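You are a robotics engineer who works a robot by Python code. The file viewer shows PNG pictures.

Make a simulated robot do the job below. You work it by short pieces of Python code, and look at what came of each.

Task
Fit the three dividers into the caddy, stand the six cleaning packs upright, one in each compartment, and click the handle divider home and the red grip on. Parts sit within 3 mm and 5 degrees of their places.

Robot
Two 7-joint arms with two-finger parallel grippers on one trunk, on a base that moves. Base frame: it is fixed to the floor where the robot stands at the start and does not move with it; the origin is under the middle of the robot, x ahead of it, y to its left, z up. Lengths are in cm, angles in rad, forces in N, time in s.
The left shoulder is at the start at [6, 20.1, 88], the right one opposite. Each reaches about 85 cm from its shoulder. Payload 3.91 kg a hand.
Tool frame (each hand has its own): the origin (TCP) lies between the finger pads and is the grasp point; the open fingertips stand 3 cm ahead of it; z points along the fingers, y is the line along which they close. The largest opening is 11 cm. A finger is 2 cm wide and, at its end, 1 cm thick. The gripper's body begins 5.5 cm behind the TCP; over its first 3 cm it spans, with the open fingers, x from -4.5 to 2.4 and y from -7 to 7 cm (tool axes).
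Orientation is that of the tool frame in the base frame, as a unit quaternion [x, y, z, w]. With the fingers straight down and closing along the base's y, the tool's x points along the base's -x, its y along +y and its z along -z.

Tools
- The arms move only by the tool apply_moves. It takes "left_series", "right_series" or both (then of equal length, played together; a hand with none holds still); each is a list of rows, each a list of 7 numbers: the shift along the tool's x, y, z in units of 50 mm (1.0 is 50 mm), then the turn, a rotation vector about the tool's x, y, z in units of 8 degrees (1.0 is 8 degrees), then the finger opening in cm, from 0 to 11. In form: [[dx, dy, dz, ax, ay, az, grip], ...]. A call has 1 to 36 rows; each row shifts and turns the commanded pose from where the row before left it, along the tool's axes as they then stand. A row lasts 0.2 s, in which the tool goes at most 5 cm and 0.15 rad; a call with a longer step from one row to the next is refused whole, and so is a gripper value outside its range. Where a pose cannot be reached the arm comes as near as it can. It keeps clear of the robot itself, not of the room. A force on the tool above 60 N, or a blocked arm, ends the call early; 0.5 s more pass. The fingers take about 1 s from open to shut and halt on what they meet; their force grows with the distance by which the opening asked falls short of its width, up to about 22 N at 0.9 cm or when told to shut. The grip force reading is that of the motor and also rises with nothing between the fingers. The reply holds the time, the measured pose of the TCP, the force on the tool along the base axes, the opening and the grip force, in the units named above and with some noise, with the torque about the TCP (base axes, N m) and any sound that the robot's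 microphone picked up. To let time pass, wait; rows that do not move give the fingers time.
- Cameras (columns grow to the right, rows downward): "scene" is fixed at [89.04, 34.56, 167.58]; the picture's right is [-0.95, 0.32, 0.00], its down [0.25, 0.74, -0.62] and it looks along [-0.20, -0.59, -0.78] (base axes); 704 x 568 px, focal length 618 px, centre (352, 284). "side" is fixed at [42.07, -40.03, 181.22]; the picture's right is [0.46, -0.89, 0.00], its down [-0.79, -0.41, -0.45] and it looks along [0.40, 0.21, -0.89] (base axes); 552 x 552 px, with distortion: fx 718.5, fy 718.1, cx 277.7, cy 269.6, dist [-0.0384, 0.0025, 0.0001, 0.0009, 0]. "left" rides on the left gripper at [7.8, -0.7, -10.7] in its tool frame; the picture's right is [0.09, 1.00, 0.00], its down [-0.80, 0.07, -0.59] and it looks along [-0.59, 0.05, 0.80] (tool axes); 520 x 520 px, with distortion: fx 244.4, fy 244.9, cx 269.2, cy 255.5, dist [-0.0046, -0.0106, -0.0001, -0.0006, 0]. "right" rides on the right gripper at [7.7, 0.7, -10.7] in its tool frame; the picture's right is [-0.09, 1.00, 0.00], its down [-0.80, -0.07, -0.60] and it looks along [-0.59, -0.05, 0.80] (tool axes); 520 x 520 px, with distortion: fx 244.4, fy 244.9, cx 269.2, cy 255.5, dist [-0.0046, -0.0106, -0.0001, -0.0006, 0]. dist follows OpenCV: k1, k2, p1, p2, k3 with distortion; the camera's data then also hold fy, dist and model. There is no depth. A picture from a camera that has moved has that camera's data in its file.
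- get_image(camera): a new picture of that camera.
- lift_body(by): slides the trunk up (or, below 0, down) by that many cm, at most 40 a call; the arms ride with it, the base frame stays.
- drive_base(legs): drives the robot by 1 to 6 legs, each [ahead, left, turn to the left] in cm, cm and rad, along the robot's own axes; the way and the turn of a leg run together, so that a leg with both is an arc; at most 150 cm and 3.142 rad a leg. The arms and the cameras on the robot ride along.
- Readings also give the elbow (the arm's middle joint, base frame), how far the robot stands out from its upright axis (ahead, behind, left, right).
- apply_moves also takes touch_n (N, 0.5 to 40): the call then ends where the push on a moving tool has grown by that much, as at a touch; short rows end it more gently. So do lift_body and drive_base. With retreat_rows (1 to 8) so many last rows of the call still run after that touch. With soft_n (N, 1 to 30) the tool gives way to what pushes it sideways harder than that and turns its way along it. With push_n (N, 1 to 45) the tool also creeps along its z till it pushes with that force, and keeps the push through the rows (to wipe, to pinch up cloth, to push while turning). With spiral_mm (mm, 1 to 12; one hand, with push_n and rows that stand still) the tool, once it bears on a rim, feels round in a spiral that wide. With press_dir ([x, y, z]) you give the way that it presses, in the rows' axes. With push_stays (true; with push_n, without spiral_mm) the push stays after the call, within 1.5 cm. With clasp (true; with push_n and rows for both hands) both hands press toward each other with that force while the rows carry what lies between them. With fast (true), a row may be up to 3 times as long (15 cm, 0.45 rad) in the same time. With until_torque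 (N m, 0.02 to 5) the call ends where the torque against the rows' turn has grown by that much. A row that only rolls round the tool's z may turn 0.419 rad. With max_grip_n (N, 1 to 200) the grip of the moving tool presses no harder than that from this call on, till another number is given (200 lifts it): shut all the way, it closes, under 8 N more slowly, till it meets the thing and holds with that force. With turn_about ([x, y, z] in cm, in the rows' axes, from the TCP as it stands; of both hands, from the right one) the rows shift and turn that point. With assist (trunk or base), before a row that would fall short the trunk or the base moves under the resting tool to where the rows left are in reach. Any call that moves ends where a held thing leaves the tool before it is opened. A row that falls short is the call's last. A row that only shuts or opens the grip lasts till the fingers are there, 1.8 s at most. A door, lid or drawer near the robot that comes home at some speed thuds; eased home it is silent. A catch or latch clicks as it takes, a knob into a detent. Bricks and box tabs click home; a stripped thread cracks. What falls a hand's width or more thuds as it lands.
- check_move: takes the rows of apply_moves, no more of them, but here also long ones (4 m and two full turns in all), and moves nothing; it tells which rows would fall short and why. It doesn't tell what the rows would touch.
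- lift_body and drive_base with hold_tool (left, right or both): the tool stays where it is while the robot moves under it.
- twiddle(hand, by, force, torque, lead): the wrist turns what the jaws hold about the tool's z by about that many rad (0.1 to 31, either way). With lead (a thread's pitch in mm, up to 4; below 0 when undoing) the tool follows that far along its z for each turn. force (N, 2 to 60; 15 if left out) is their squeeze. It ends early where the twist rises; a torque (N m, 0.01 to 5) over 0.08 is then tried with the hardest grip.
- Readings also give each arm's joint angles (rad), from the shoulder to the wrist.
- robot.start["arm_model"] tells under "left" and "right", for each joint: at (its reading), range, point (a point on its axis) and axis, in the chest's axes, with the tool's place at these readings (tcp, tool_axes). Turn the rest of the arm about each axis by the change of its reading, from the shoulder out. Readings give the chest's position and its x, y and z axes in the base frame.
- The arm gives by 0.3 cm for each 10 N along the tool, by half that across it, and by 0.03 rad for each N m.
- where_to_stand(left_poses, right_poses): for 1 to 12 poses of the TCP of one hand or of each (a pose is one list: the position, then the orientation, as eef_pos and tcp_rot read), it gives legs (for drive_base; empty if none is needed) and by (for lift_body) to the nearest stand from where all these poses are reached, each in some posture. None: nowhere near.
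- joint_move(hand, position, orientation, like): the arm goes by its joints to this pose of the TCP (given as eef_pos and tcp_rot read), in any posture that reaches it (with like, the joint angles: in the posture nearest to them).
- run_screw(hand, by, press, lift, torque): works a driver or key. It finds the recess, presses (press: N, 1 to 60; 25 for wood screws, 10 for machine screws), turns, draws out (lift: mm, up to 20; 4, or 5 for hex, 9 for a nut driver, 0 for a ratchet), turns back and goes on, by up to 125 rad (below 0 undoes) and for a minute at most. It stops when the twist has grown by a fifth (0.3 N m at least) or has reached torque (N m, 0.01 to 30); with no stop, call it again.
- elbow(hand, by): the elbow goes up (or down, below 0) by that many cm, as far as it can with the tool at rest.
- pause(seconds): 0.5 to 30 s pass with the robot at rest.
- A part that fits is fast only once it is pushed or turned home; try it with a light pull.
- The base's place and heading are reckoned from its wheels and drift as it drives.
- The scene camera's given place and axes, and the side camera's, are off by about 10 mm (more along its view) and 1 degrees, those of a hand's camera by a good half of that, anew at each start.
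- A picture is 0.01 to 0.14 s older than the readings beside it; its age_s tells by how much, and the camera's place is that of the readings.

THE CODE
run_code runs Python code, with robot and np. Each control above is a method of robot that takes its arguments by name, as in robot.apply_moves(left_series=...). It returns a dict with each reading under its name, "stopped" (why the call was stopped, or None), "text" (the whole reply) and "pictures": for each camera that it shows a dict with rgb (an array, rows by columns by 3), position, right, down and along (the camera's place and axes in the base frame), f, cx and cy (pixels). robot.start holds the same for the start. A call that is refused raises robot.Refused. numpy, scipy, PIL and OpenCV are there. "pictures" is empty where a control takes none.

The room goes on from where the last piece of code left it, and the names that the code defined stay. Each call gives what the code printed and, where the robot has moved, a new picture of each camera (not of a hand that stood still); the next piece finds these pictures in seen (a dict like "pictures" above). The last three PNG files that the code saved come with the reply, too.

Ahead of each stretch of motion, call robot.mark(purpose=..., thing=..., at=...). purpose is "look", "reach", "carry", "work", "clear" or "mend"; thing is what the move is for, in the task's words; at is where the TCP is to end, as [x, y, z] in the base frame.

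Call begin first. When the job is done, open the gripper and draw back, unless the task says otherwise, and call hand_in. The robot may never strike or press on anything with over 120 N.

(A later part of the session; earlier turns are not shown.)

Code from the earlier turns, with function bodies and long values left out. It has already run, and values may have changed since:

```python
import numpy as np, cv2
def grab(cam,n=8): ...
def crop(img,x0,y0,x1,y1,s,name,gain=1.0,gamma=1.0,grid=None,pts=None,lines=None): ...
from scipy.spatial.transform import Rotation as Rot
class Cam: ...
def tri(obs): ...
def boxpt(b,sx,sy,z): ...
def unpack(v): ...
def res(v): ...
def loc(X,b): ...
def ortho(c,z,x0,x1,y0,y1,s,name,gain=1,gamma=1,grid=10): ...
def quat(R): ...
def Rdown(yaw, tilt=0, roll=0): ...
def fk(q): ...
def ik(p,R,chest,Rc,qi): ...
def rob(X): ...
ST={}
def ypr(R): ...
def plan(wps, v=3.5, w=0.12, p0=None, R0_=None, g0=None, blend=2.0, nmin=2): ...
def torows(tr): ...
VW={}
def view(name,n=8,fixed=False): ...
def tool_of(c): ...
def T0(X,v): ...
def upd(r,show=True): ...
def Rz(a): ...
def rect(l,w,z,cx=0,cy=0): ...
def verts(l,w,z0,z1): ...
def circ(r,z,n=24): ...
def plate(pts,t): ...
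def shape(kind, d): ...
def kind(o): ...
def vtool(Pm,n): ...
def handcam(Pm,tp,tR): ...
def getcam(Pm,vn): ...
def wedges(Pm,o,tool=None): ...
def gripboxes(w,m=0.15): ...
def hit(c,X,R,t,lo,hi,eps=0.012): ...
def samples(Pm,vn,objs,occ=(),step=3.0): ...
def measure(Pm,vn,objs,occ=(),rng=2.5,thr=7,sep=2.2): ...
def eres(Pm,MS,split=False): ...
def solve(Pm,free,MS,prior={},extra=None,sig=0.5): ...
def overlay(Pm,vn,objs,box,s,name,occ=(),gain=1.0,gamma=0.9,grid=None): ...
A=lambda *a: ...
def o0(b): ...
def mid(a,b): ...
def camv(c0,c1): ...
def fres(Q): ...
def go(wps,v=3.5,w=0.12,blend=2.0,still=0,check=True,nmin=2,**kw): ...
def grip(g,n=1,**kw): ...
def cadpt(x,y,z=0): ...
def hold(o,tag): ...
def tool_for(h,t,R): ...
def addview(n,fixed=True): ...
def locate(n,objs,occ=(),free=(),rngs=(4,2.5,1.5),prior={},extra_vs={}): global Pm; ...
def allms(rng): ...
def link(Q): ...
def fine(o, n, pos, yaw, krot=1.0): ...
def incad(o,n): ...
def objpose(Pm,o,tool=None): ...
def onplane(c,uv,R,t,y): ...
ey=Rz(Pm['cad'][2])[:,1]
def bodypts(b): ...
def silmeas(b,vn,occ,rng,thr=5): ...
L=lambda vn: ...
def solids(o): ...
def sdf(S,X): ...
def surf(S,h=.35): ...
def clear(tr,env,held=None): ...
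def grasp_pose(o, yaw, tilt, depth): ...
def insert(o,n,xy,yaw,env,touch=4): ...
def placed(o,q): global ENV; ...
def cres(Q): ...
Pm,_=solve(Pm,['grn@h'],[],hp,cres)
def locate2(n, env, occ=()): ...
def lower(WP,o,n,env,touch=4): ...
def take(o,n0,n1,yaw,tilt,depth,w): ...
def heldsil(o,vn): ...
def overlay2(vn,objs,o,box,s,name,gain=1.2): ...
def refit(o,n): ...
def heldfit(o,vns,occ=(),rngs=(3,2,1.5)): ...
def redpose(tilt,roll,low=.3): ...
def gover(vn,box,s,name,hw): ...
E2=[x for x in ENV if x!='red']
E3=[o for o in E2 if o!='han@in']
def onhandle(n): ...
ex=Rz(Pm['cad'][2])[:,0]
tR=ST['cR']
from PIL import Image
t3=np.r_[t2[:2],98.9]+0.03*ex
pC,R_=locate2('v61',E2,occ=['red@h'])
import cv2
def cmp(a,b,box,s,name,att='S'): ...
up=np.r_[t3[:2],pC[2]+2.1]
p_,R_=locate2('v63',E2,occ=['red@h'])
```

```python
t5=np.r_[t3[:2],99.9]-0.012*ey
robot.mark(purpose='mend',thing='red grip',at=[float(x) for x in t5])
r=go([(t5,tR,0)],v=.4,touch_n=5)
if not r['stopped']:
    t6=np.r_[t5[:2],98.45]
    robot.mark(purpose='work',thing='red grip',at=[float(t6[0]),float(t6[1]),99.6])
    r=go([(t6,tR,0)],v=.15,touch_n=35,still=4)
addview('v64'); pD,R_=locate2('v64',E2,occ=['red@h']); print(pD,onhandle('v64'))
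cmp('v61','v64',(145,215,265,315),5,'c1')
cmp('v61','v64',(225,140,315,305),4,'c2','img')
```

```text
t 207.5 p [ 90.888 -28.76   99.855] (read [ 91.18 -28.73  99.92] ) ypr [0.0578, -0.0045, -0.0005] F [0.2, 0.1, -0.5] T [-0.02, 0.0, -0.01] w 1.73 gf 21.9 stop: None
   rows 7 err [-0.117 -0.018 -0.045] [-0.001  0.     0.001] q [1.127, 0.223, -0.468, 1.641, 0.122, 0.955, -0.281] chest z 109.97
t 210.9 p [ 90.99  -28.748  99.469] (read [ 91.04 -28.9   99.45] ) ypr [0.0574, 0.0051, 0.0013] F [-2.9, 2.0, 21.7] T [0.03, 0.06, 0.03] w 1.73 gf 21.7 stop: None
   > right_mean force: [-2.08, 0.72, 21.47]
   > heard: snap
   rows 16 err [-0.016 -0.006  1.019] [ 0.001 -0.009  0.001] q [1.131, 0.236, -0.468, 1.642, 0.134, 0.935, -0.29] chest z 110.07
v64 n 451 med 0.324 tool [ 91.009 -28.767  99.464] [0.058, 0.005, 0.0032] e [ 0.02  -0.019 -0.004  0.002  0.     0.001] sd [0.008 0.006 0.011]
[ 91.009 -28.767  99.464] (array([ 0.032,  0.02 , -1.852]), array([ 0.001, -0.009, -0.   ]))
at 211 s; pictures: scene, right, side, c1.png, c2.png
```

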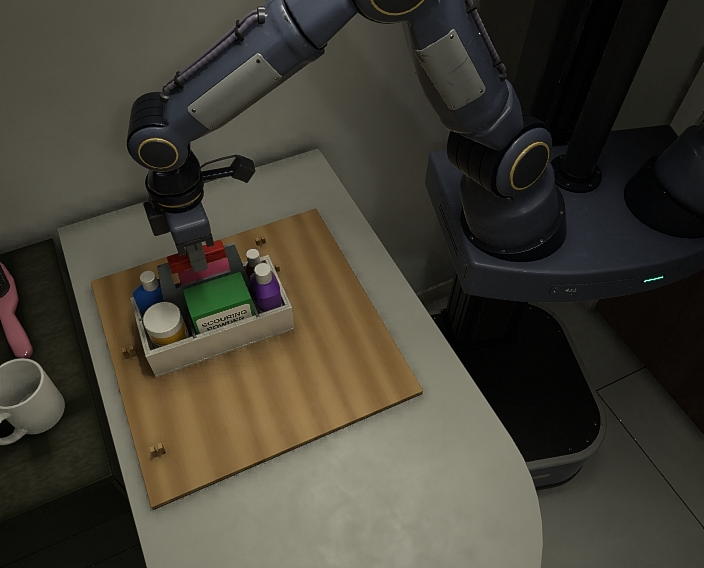

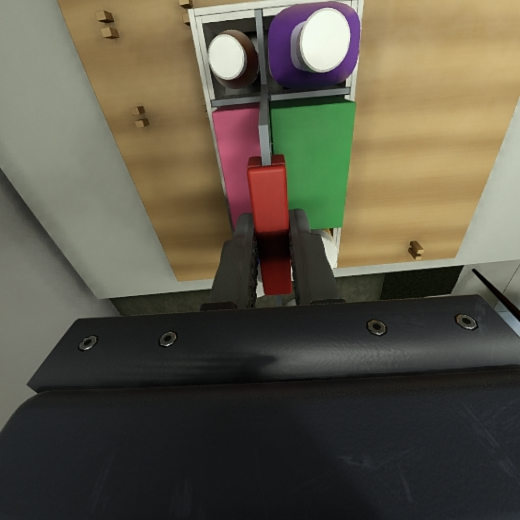

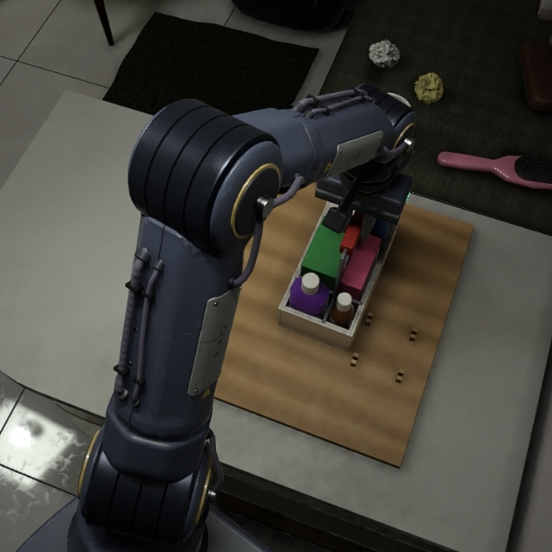

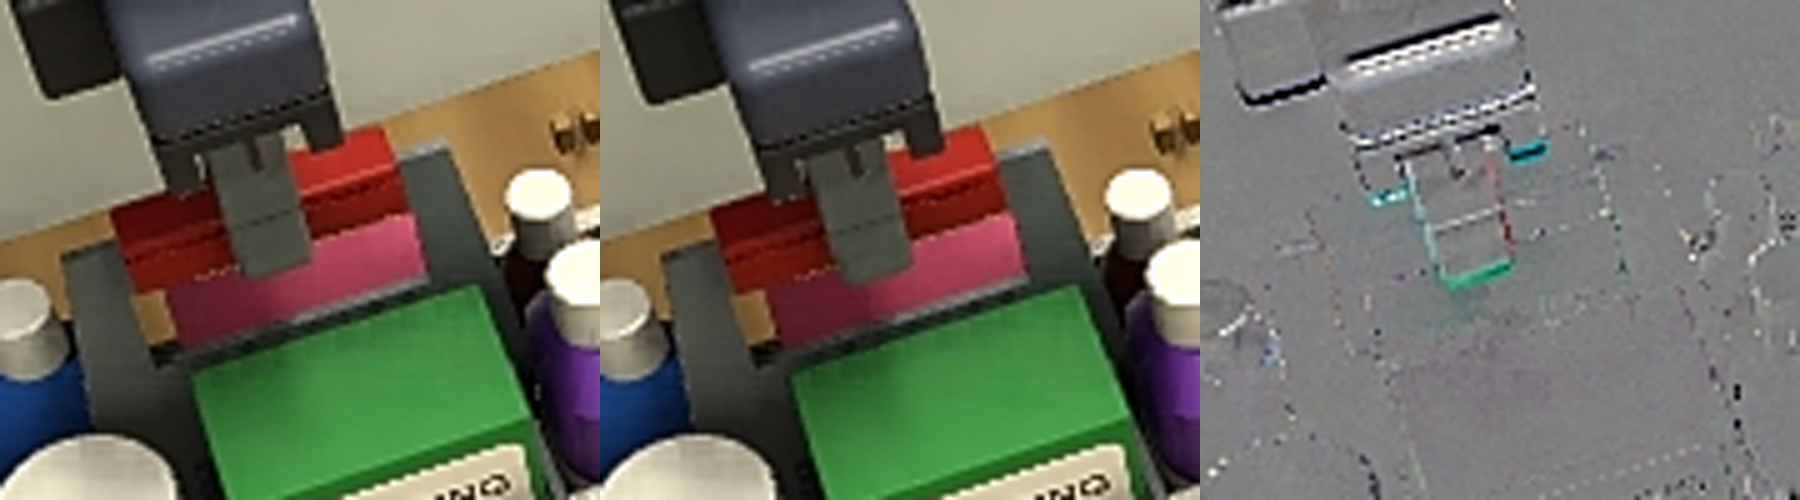

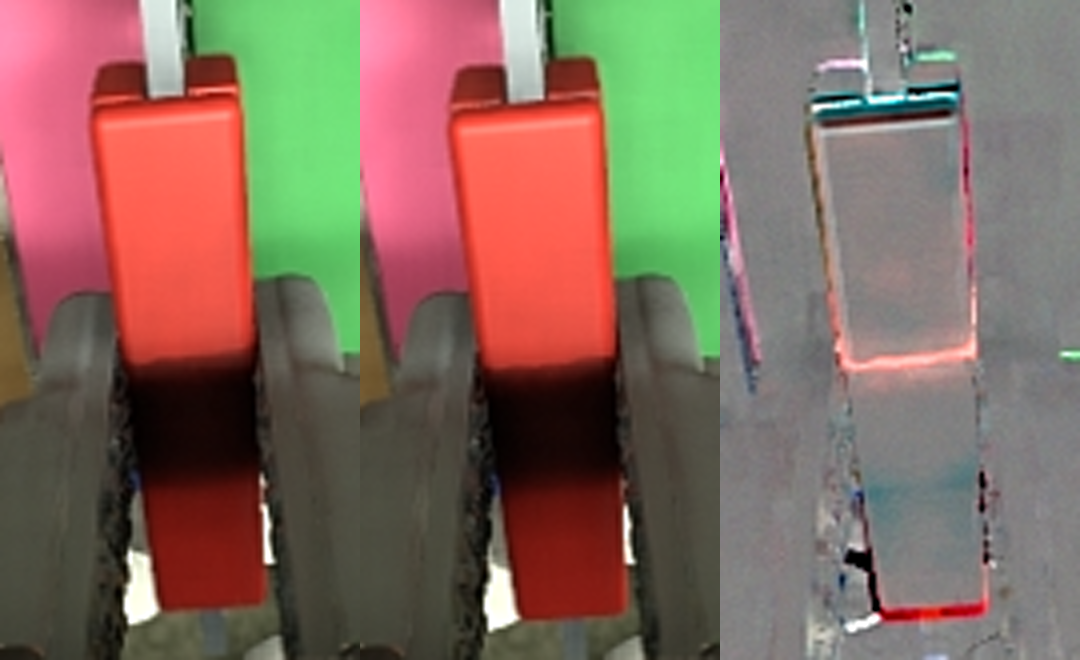

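```python
tR2=Rot.from_rotvec([0.0005,-0.0085,0.0005]).as_matrix()@tR
print(ypr(tR),ypr(tR2),ypr(ST['R']))
t7=np.r_[t6[:2]-0.015*ey[:2],pD[2]+.16]
robot.mark(purpose='work',thing='red grip',at=[float(x) for x in t7])
r=go([(t7,tR2,0)],v=.2,still=5)
addview('v65'); p_,R_=locate2('v65',E3,occ=['red@h','han@in']); print(p_-pD)
```

```text
[ 0.057 -0.004  0.001] [0.057 0.004 0.001] [0.057 0.005 0.001]
t 213.8 p [ 91.064 -28.718  99.738] (read [ 91.05 -28.73  99.7 ] ) ypr [0.0588, 0.0035, -0.0005] F [-0.3, 0.1, -0.2] T [0.0, 0.02, -0.05] w 1.73 gf 22.0 stop: None
   > right_mean force: [0.45, -0.58, -4.01]
   > heard: pop
   rows 13 err [0.058 0.039 0.113] [-0.001  0.001  0.002] q [1.126, 0.225, -0.469, 1.646, 0.124, 0.941, -0.281] chest z 110.01
v65 n 395 med 0.353 tool [ 91.037 -28.709  99.742] [0.0572, 0.0025, 0.0011] e [-0.027  0.009  0.004  0.002  0.001 -0.002] sd [0.009 0.008 0.011]
[0.028 0.058 0.277]
at 214 s; pictures: scene, side
```

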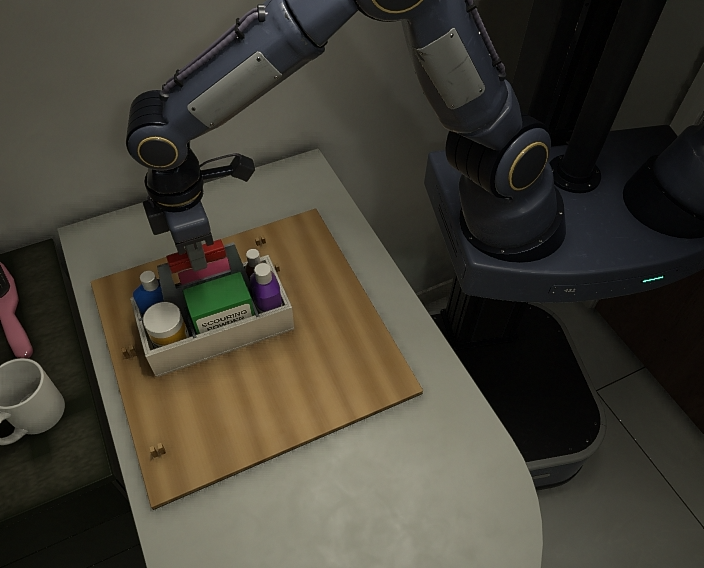

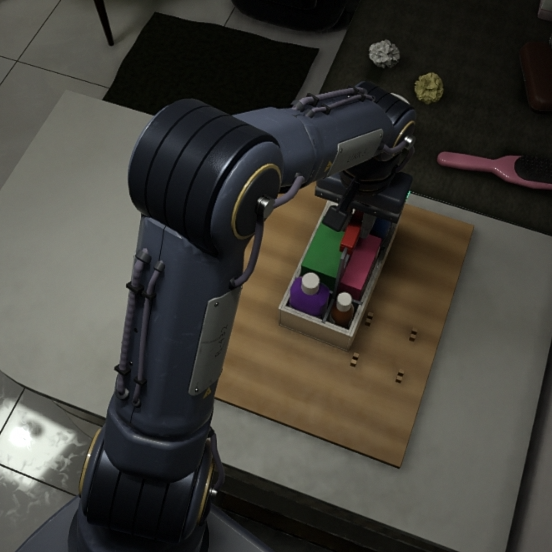

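```python
cmp('v64','v65',(145,215,265,315),5,'c1')
up=np.r_[t7[:2],pD[2]+3.0]
robot.mark(purpose='mend',thing='red grip',at=[float(x) for x in up])
r=go([(up,tR2,0)],v=.8,still=0)
addview('v66'); p_,R_=locate2('v66',E2,occ=['red@h']); print(p_,p_-pD,onhandle('v66'))
cmp('v64','v66',(225,140,315,305),4,'c2','img')
```

```text
t 215.2 p [ 90.981 -28.682 102.588] (read [ 90.97 -28.91 102.55] ) ypr [0.0589, 0.0023, -0.0] F [0.3, 0.0, -0.1] T [0.0, 0.0, -0.03] w 1.73 gf 21.9 stop: None
   rows 6 err [-0.026  0.074  0.123] [-0.001  0.002  0.002] q [1.107, 0.173, -0.476, 1.616, 0.091, 1.018, -0.257] chest z 110.01
v66 n 460 med 0.296 tool [ 90.918 -28.807 102.591] [0.0581, 0.0042, 0.0022] e [-0.063 -0.124  0.003  0.002 -0.002 -0.001] sd [0.012 0.007 0.011]
[ 90.918 -28.807 102.591] [-0.092 -0.04   3.126] (array([-0.064, -0.01 ,  1.274]), array([ 0.001, -0.008, -0.001]))
at 215 s; pictures: scene, right, side, c1.png, c2.png
```

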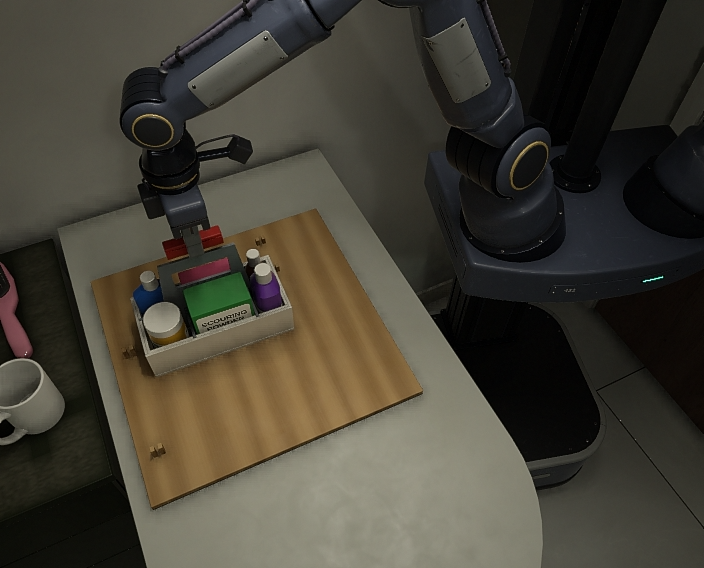

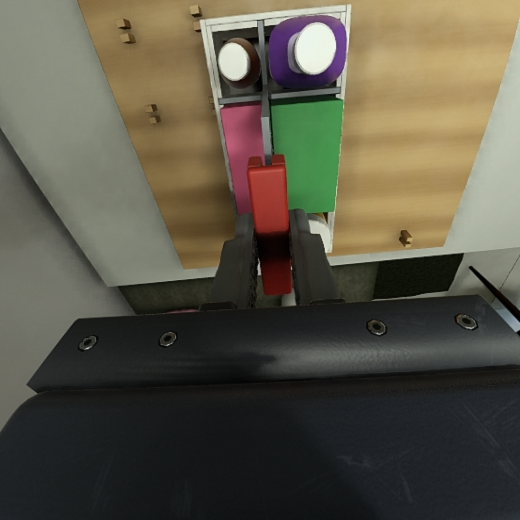

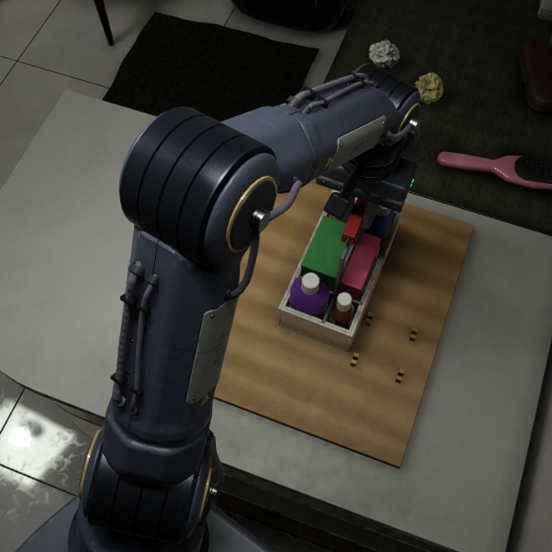

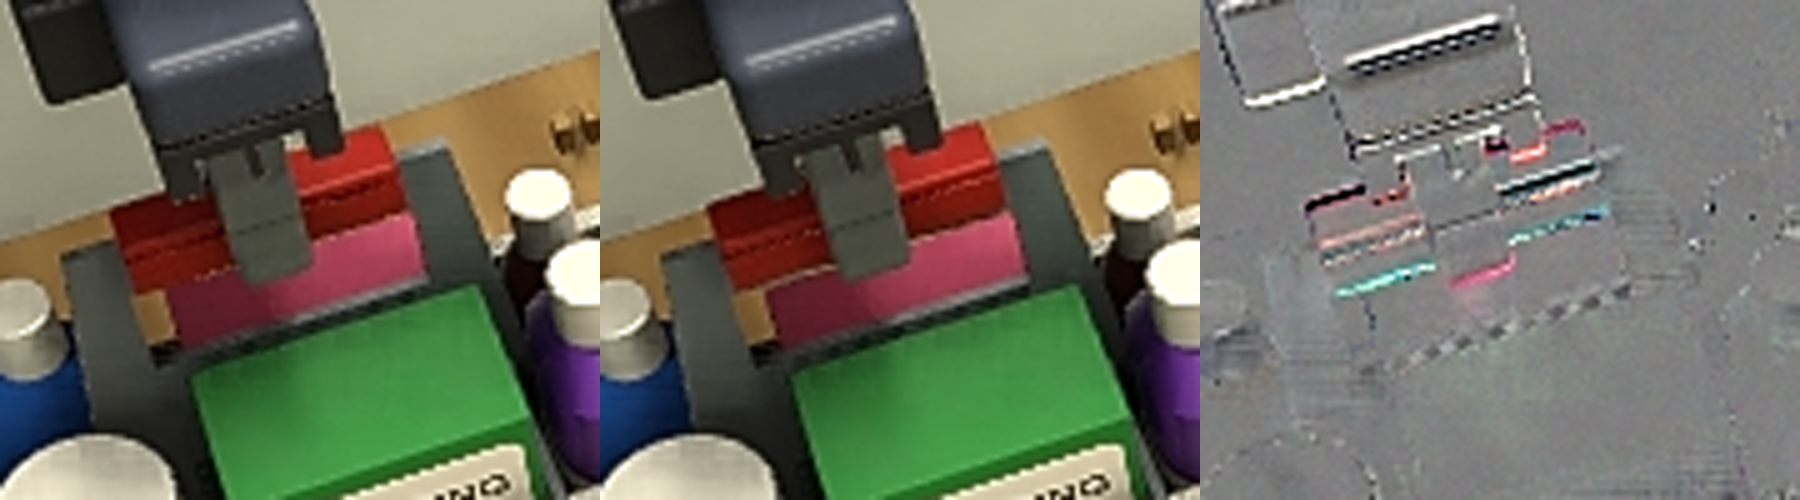

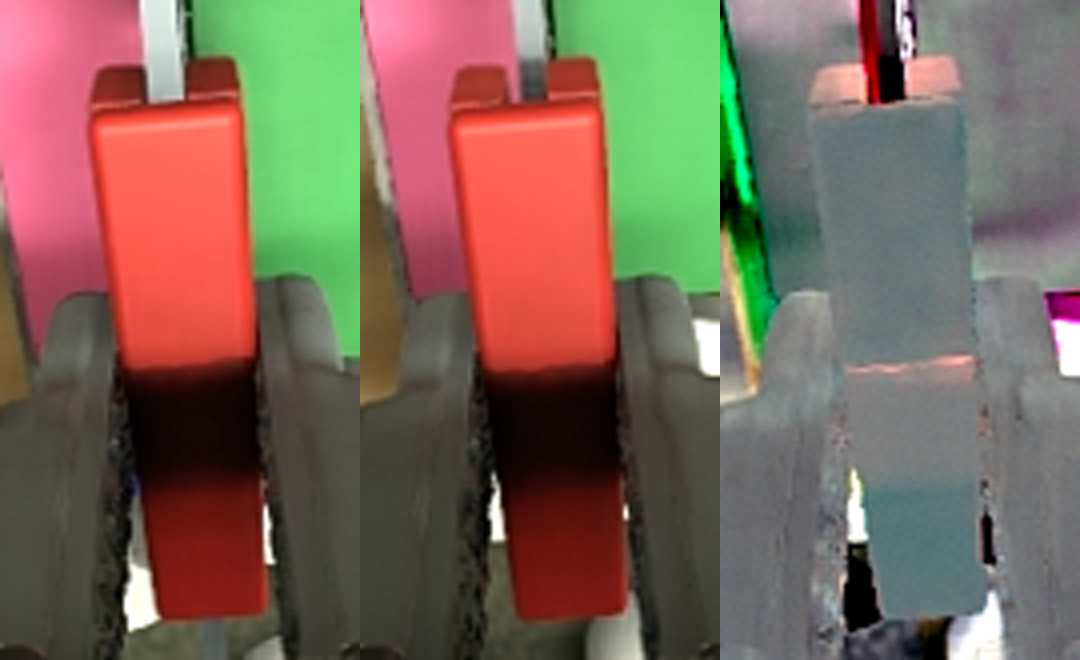

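```python
t8=np.r_[t7[:2]+0.02*ex[:2]+0.005*ey[:2],pD[2]+.10]
robot.mark(purpose='mend',thing='red grip',at=[float(x) for x in t8])
r=go([(t8,tR2,0)],v=.45,touch_n=5)
if not r['stopped']:
    robot.mark(purpose='work',thing='red grip',at=[float(t8[0]),float(t8[1]),float(pD[2])])
    z=t8[2]
    for i in range(6):
        z-=0.2 if i==0 else 0.13
        r=go([(np.r_[t8[:2],z],tR2,0)],v=.3,nmin=1,still=3)
        if 'snap' in r['text'] or r['stopped']: break
addview('v67'); pE,R_=locate2('v67',E2,occ=['red@h']); print(pE,pE-pD,onhandle('v67'),ST['cp'])
cmp('v64','v67',(145,215,265,315),5,'c1')
```

```text
t 217.4 p [ 90.891 -28.766  99.528] (read [ 91.07 -28.72  99.57] ) ypr [0.0593, 0.0022, -0.0016] F [-0.6, -0.7, -0.2] T [0.01, 0.01, 0.02] w 1.73 gf 22.2 stop: None
   rows 9 err [-0.135 -0.015 -0.036] [-0.002  0.002  0.002] q [1.124, 0.229, -0.473, 1.648, 0.127, 0.937, -0.286] chest z 110.01
t 218.7 p [ 90.994 -28.754  99.482] (read [ 91.01 -28.71  99.46] ) ypr [0.0575, 0.0054, -0.0012] F [-1.4, -0.1, 2.9] T [0.02, -0.03, -0.03] w 1.73 gf 22.1 stop: None
   > right_mean force: [-0.54, -0.05, 2.54]
   > heard: snap
   rows 6 err [-0.032 -0.003  0.118] [-0.002 -0.001  0.   ] q [1.126, 0.23, -0.473, 1.648, 0.131, 0.934, -0.288] chest z 110.01
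v67 n 448 med 0.328 tool [ 91.011 -28.765  99.47 ] [0.0581, 0.0042, 0.0025] e [ 0.017 -0.011 -0.013  0.004  0.001  0.001] sd [0.008 0.006 0.011]
[ 91.011 -28.765  99.47 ] [0.002 0.002 0.005] (array([ 0.031,  0.02 , -1.847]), array([ 0.001, -0.008, -0.001])) [ 91.026 -28.751  99.364]
at 219 s; pictures: scene, right, side, c1.png
```

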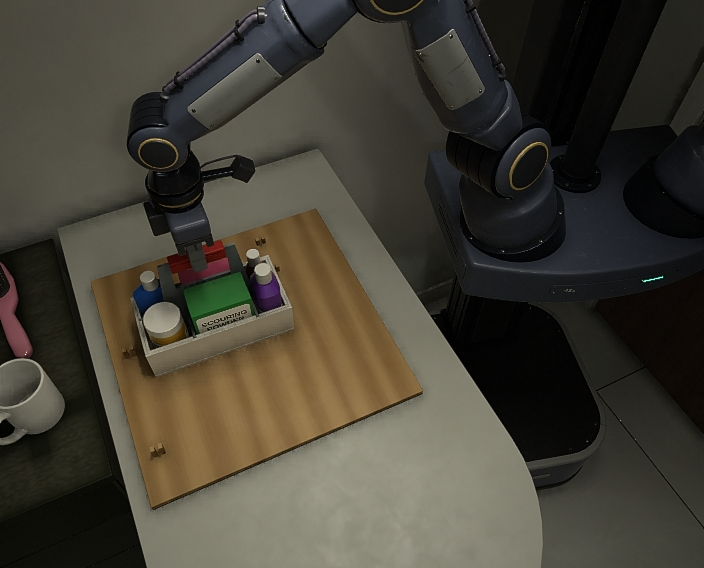

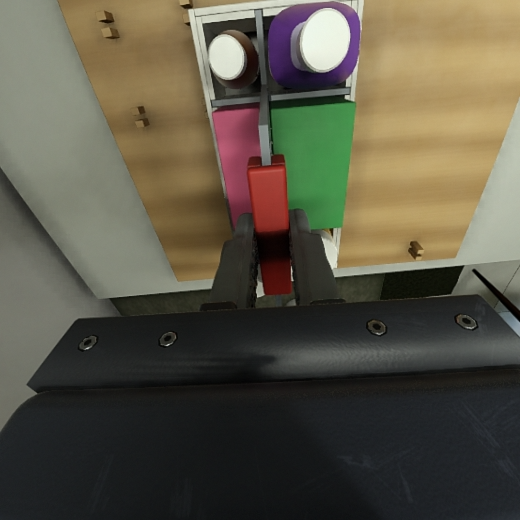

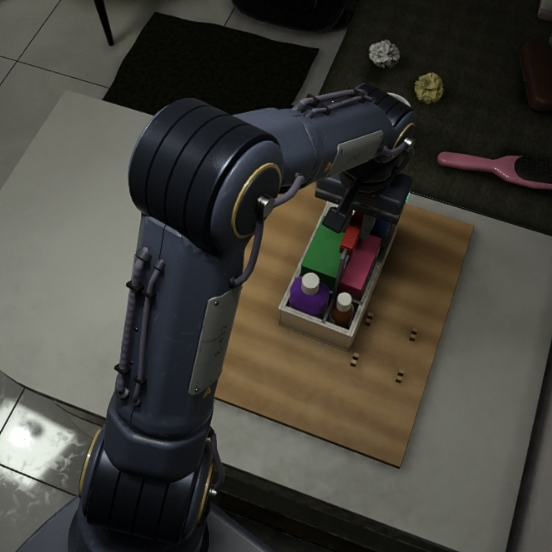

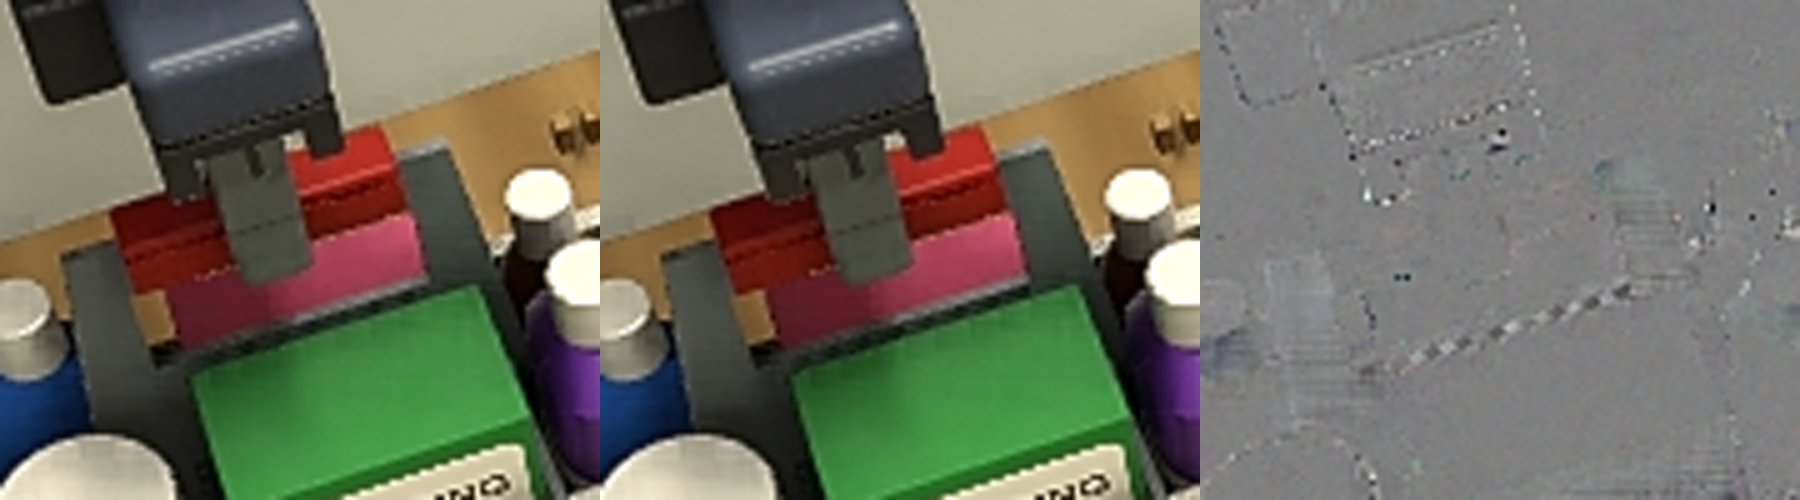

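```python
robot.mark(purpose='work',thing='red grip',at=[float(t8[0]),float(t8[1]),float(pE[2])])
z=ST['cp'][2]+0.14
r=go([(np.r_[t8[:2],z],tR2,0)],v=.3,nmin=1,still=4)
print(r['right_mean force'],r['right_ft_force'])
```

```text
t 220.2 p [ 90.984 -28.76   99.479] (read [ 91.   -28.72  99.46] ) ypr [0.0577, 0.0063, -0.0001] F [2.1, 3.0, 0.3] T [0.01, -0.05, -0.04] w 1.73 gf 21.7 stop: None
   > right_mean force: [1.36, 1.91, -0.17]
   rows 7 err [-0.043 -0.009 -0.025] [-0.001 -0.002  0.001] q [1.126, 0.229, -0.473, 1.651, 0.131, 0.932, -0.29] chest z 110.01
[1.36, 1.91, -0.17] [2.1, 3.0, 0.3]
at 220 s; pictures: scene, side
```

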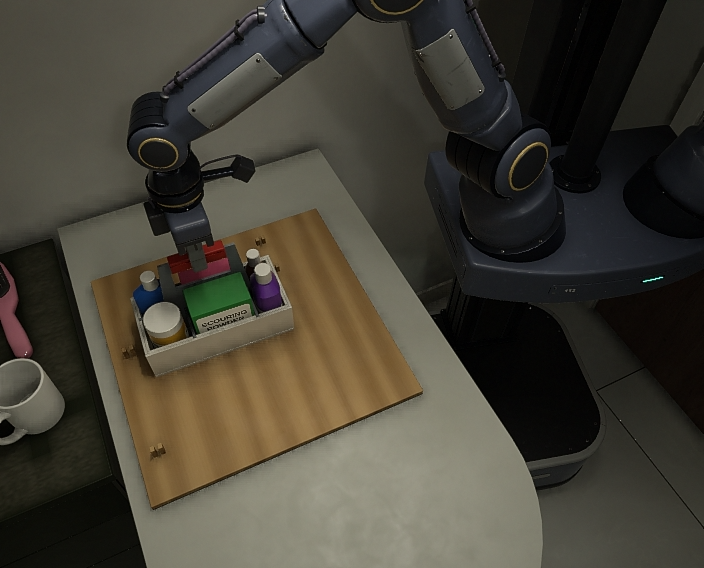

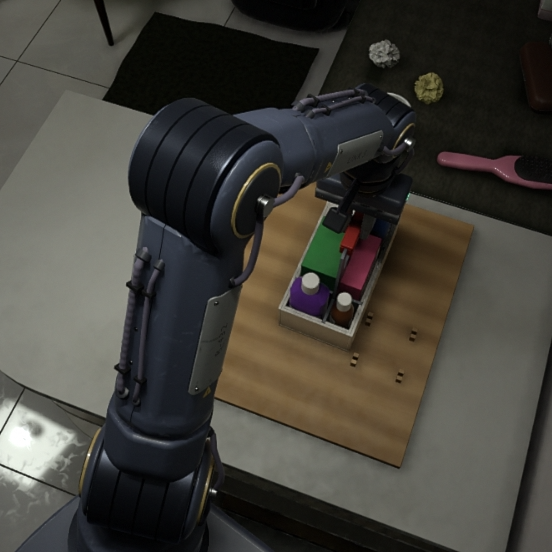

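```python
t9=ST['cp']+A(0.015,0.025,0.10)
r=go([(t9,tR2,0)],v=.3,nmin=1,still=4)
print(r['right_mean force'],r['right_ft_force'])
addview('v68'); p_,R_=locate2('v68',E3,occ=['red@h','han@in']); print(p_-pE)
cmp('v67','v68',(145,215,265,315),5,'c1')
cmp('v67','v68',(180,0,380,305),3,'c2','img')
```

```text
t 221.7 p [ 90.986 -28.756  99.484] (read [ 91.   -28.71  99.46] ) ypr [0.0576, 0.0055, -0.0015] F [0.5, -1.0, -7.4] T [-0.03, -0.08, 0.0] w 1.73 gf 22.4 stop: None
   > right_mean force: [0.85, 0.08, -5.74]
   rows 7 err [-0.055 -0.031 -0.121] [-0.002 -0.001  0.   ] q [1.122, 0.227, -0.473, 1.651, 0.127, 0.932, -0.286] chest z 110.0
[0.85, 0.08, -5.74] [0.5, -1.0, -7.4]
v68 n 399 med 0.348 tool [ 91.017 -28.737  99.49 ] [0.0575, 0.0037, 0.0011] e [ 0.031  0.019  0.007  0.003  0.002 -0.   ] sd [0.009 0.008 0.01 ]
[0.006 0.028 0.021]
at 222 s; pictures: scene, side, c1.png, c2.png
```

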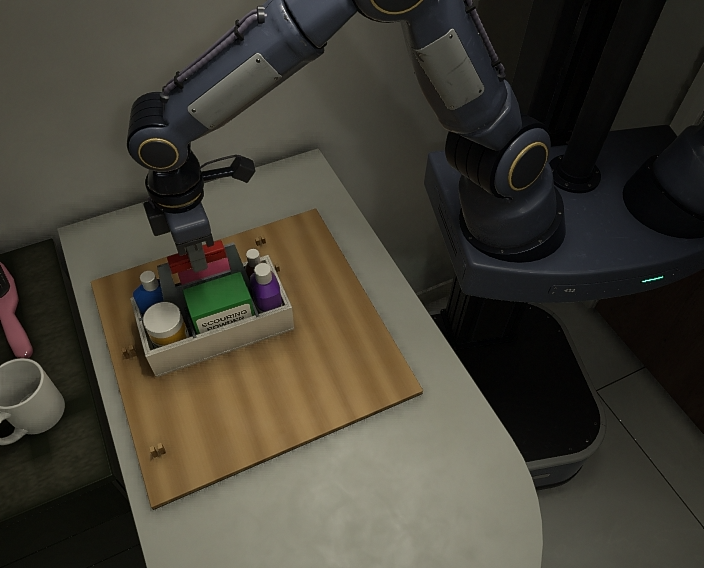

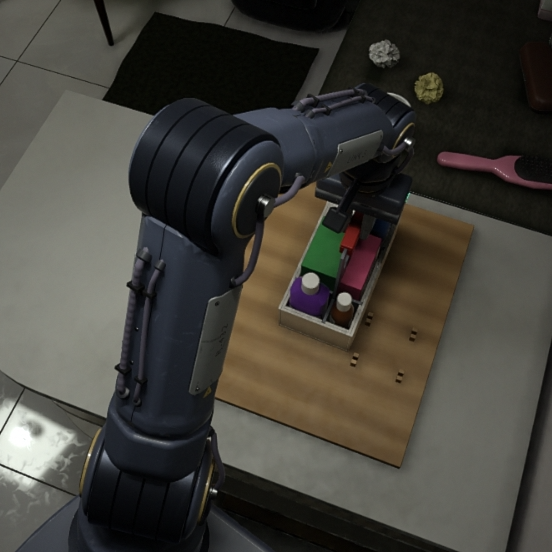

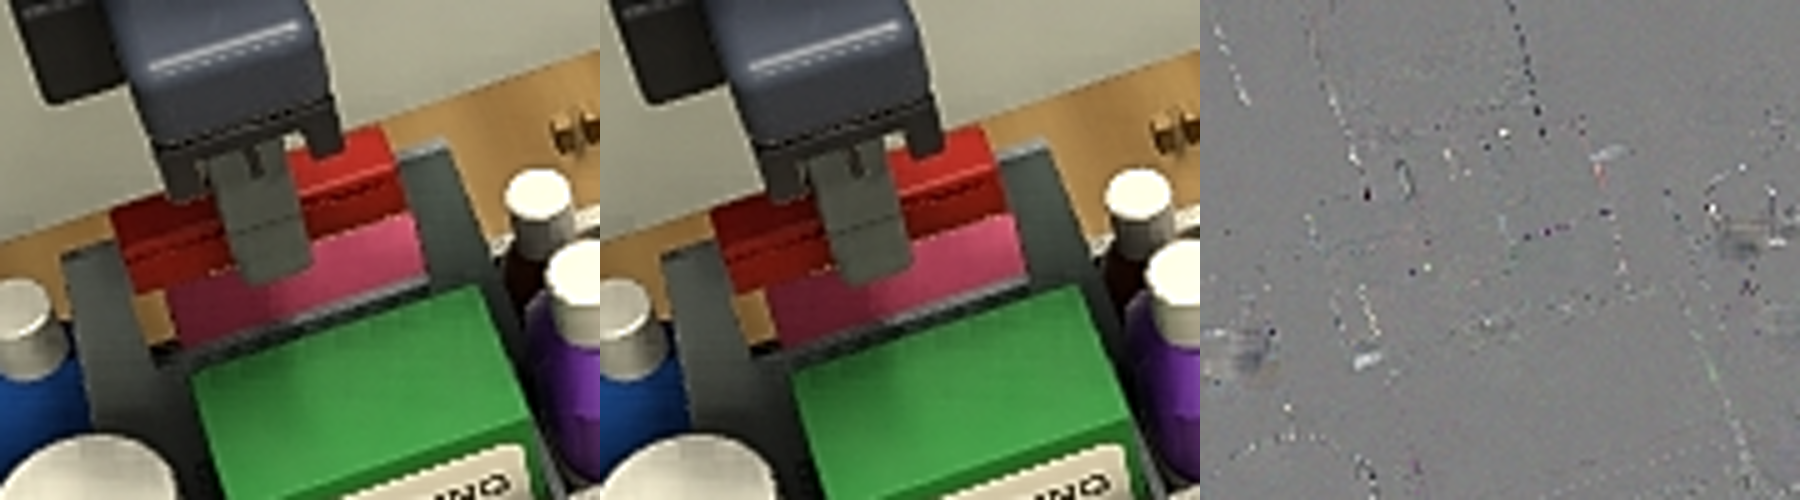

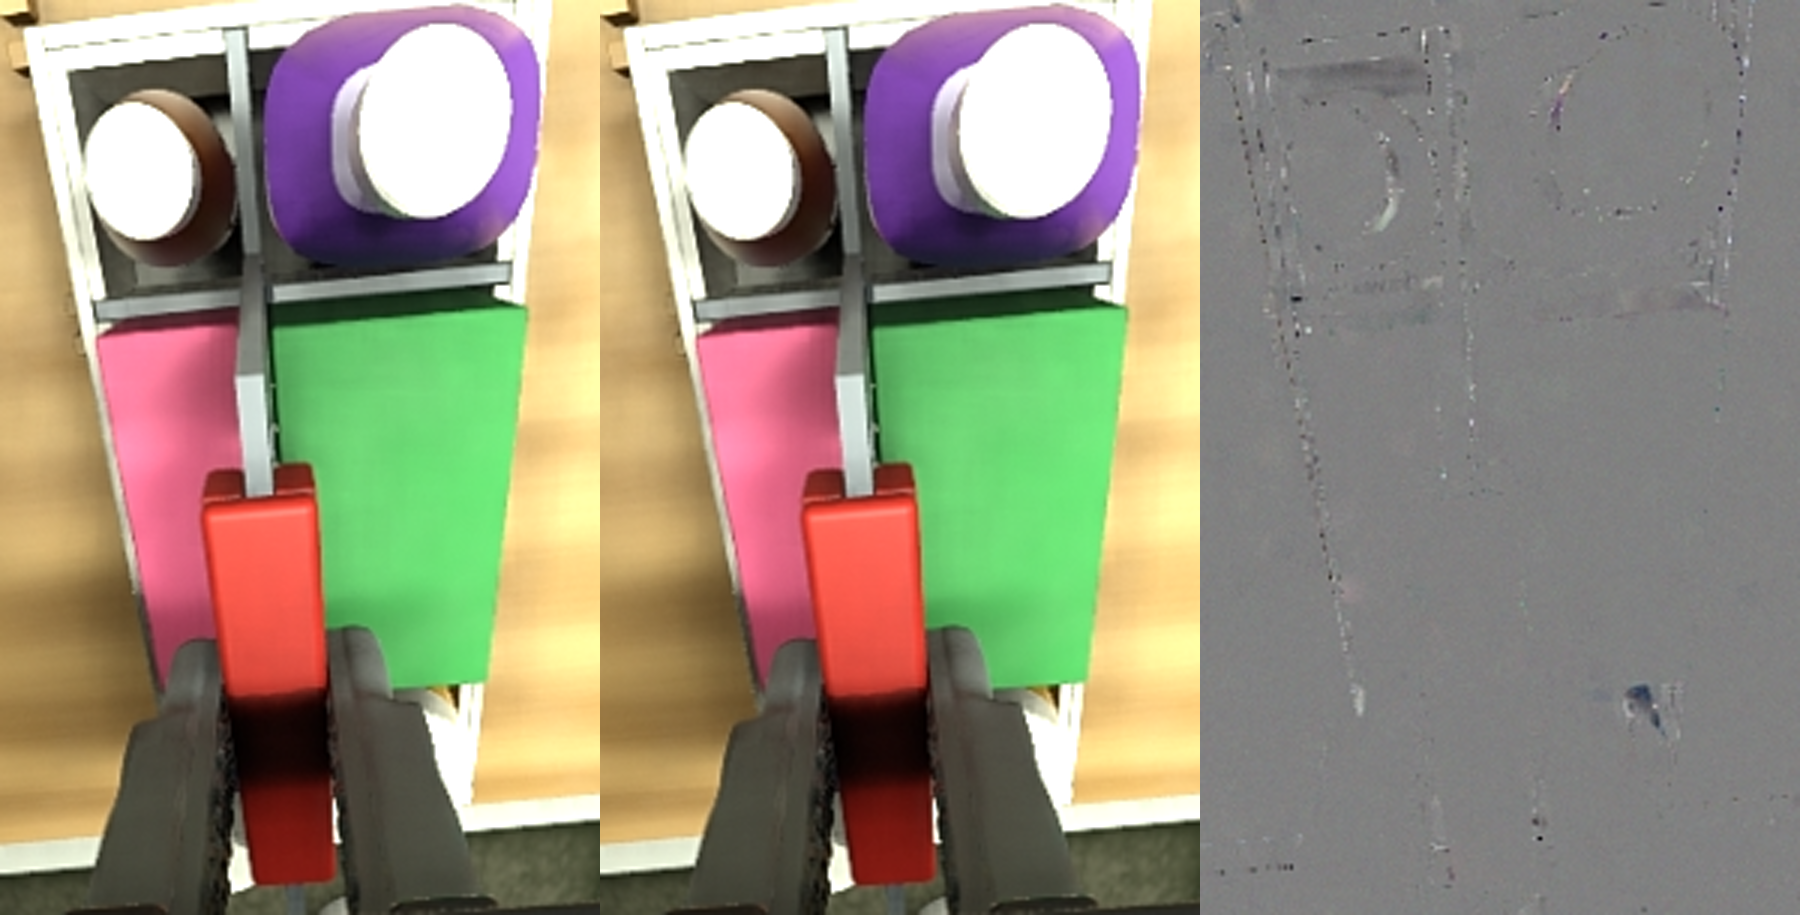

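```python
robot.mark(purpose='clear',thing='red grip',at=[float(t9[0]),float(t9[1]),float(pE[2])])
ST['g']=4.0
r=upd(robot.apply_moves(right_series=[[0,0,0.22/5,0,0,0,0],[0,0,0,0,0,0,4.0]]))
ST['cp']=ST['cp']+A(0,0,-.22)
addview('v69')
cmp('v67','v69',(145,215,265,315),5,'c1')
```

```text
t 222.6 p [ 90.991 -28.712  99.51 ] (read [ 91.01 -28.67  99.48] ) ypr [0.0578, 0.005, -0.0022] F [-0.2, -0.2, 0.2] T [0.02, -0.01, 0.01] w 4.04 gf 0.2 stop: None
at 223 s; pictures: scene, right, side, c1.png
```

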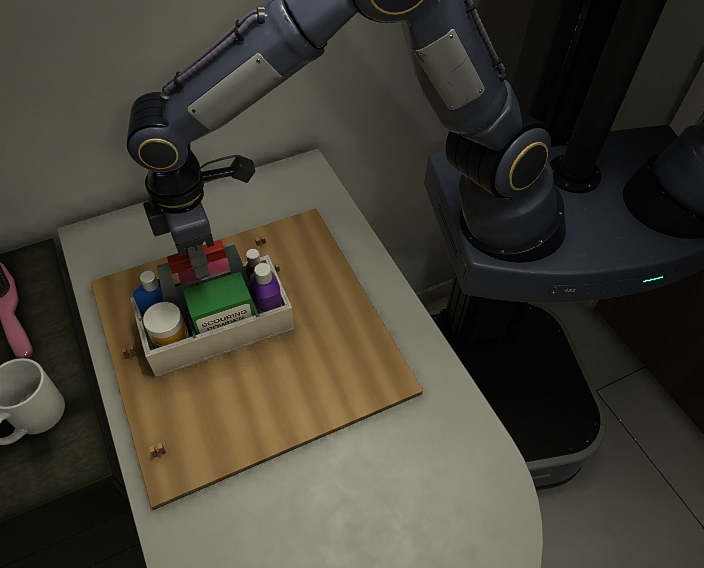

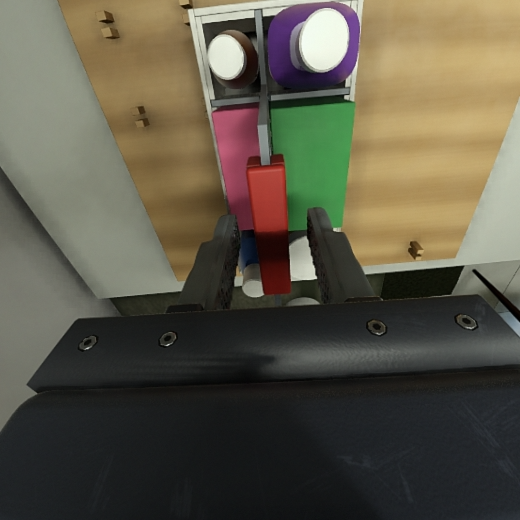

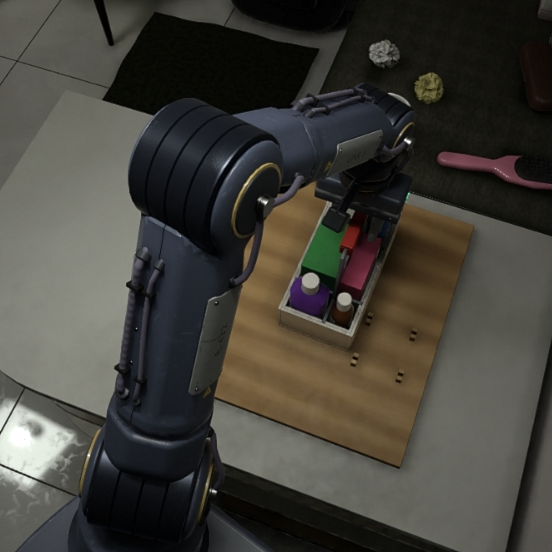

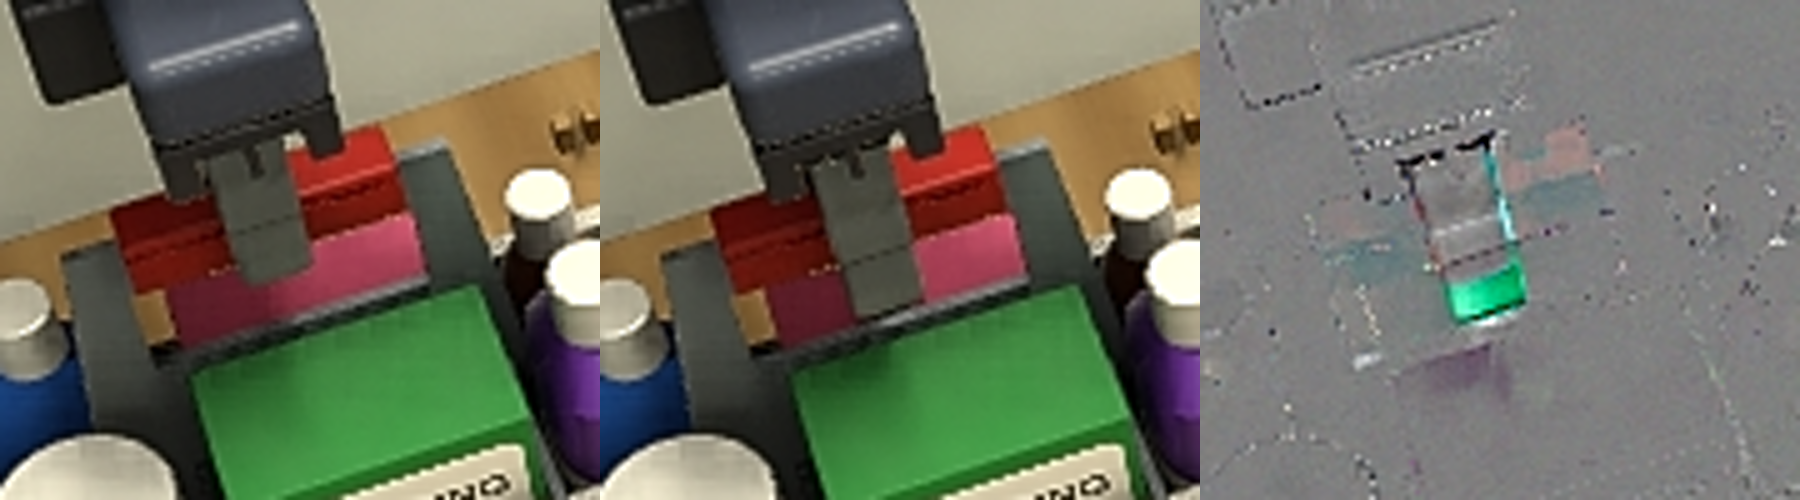

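```python
end=A(83,-29.0,114)
robot.mark(purpose='clear',thing='red grip',at=[float(x) for x in end])
wps=[(ST['cp']+A(0,0,6),tR2,7.0),(end,tR2,11.0)]
r=go(wps,v=3.0)
addview('v70')
Image.fromarray(cv2.resize(np.clip(VW['v70'].img[60:320,170:380],0,255).astype(np.uint8),None,fx=4,fy=4,interpolation=cv2.INTER_CUBIC)).save('/tmp/f1.png')
Image.fromarray(cv2.resize(np.clip(VW['v70'].S[210:390,110:320]*1.3,0,255).astype(np.uint8),None,fx=5,fy=5,interpolation=cv2.INTER_CUBIC)).save('/tmp/f2.png')
print(E2,E3)
```

```text
t 224.7 p [ 82.922 -28.908 114.02 ] (read [ 82.93 -28.87 113.96] ) ypr [0.0563, 0.0091, 0.0018] F [-0.3, -0.8, 0.0] T [0.01, -0.01, -0.03] w 10.98 gf 0.1 stop: None
   rows 8 err [-0.078  0.092  0.02 ] [ 0.002 -0.005 -0.001] q [1.028, -0.223, -0.414, 1.707, -0.133, 1.281, -0.093] chest z 110.01
['board', 'cad', 'div1@in', 'div2@in', 'han@in', 'pnk@in', 'grn@in', 'jar@in', 'brn@in', 'blu@in', 'pur@in'] ['board', 'cad', 'div1@in', 'div2@in', 'pnk@in', 'grn@in', 'jar@in', 'brn@in', 'blu@in', 'pur@in']
at 225 s; pictures: scene, right, side, f1.png, f2.png
```

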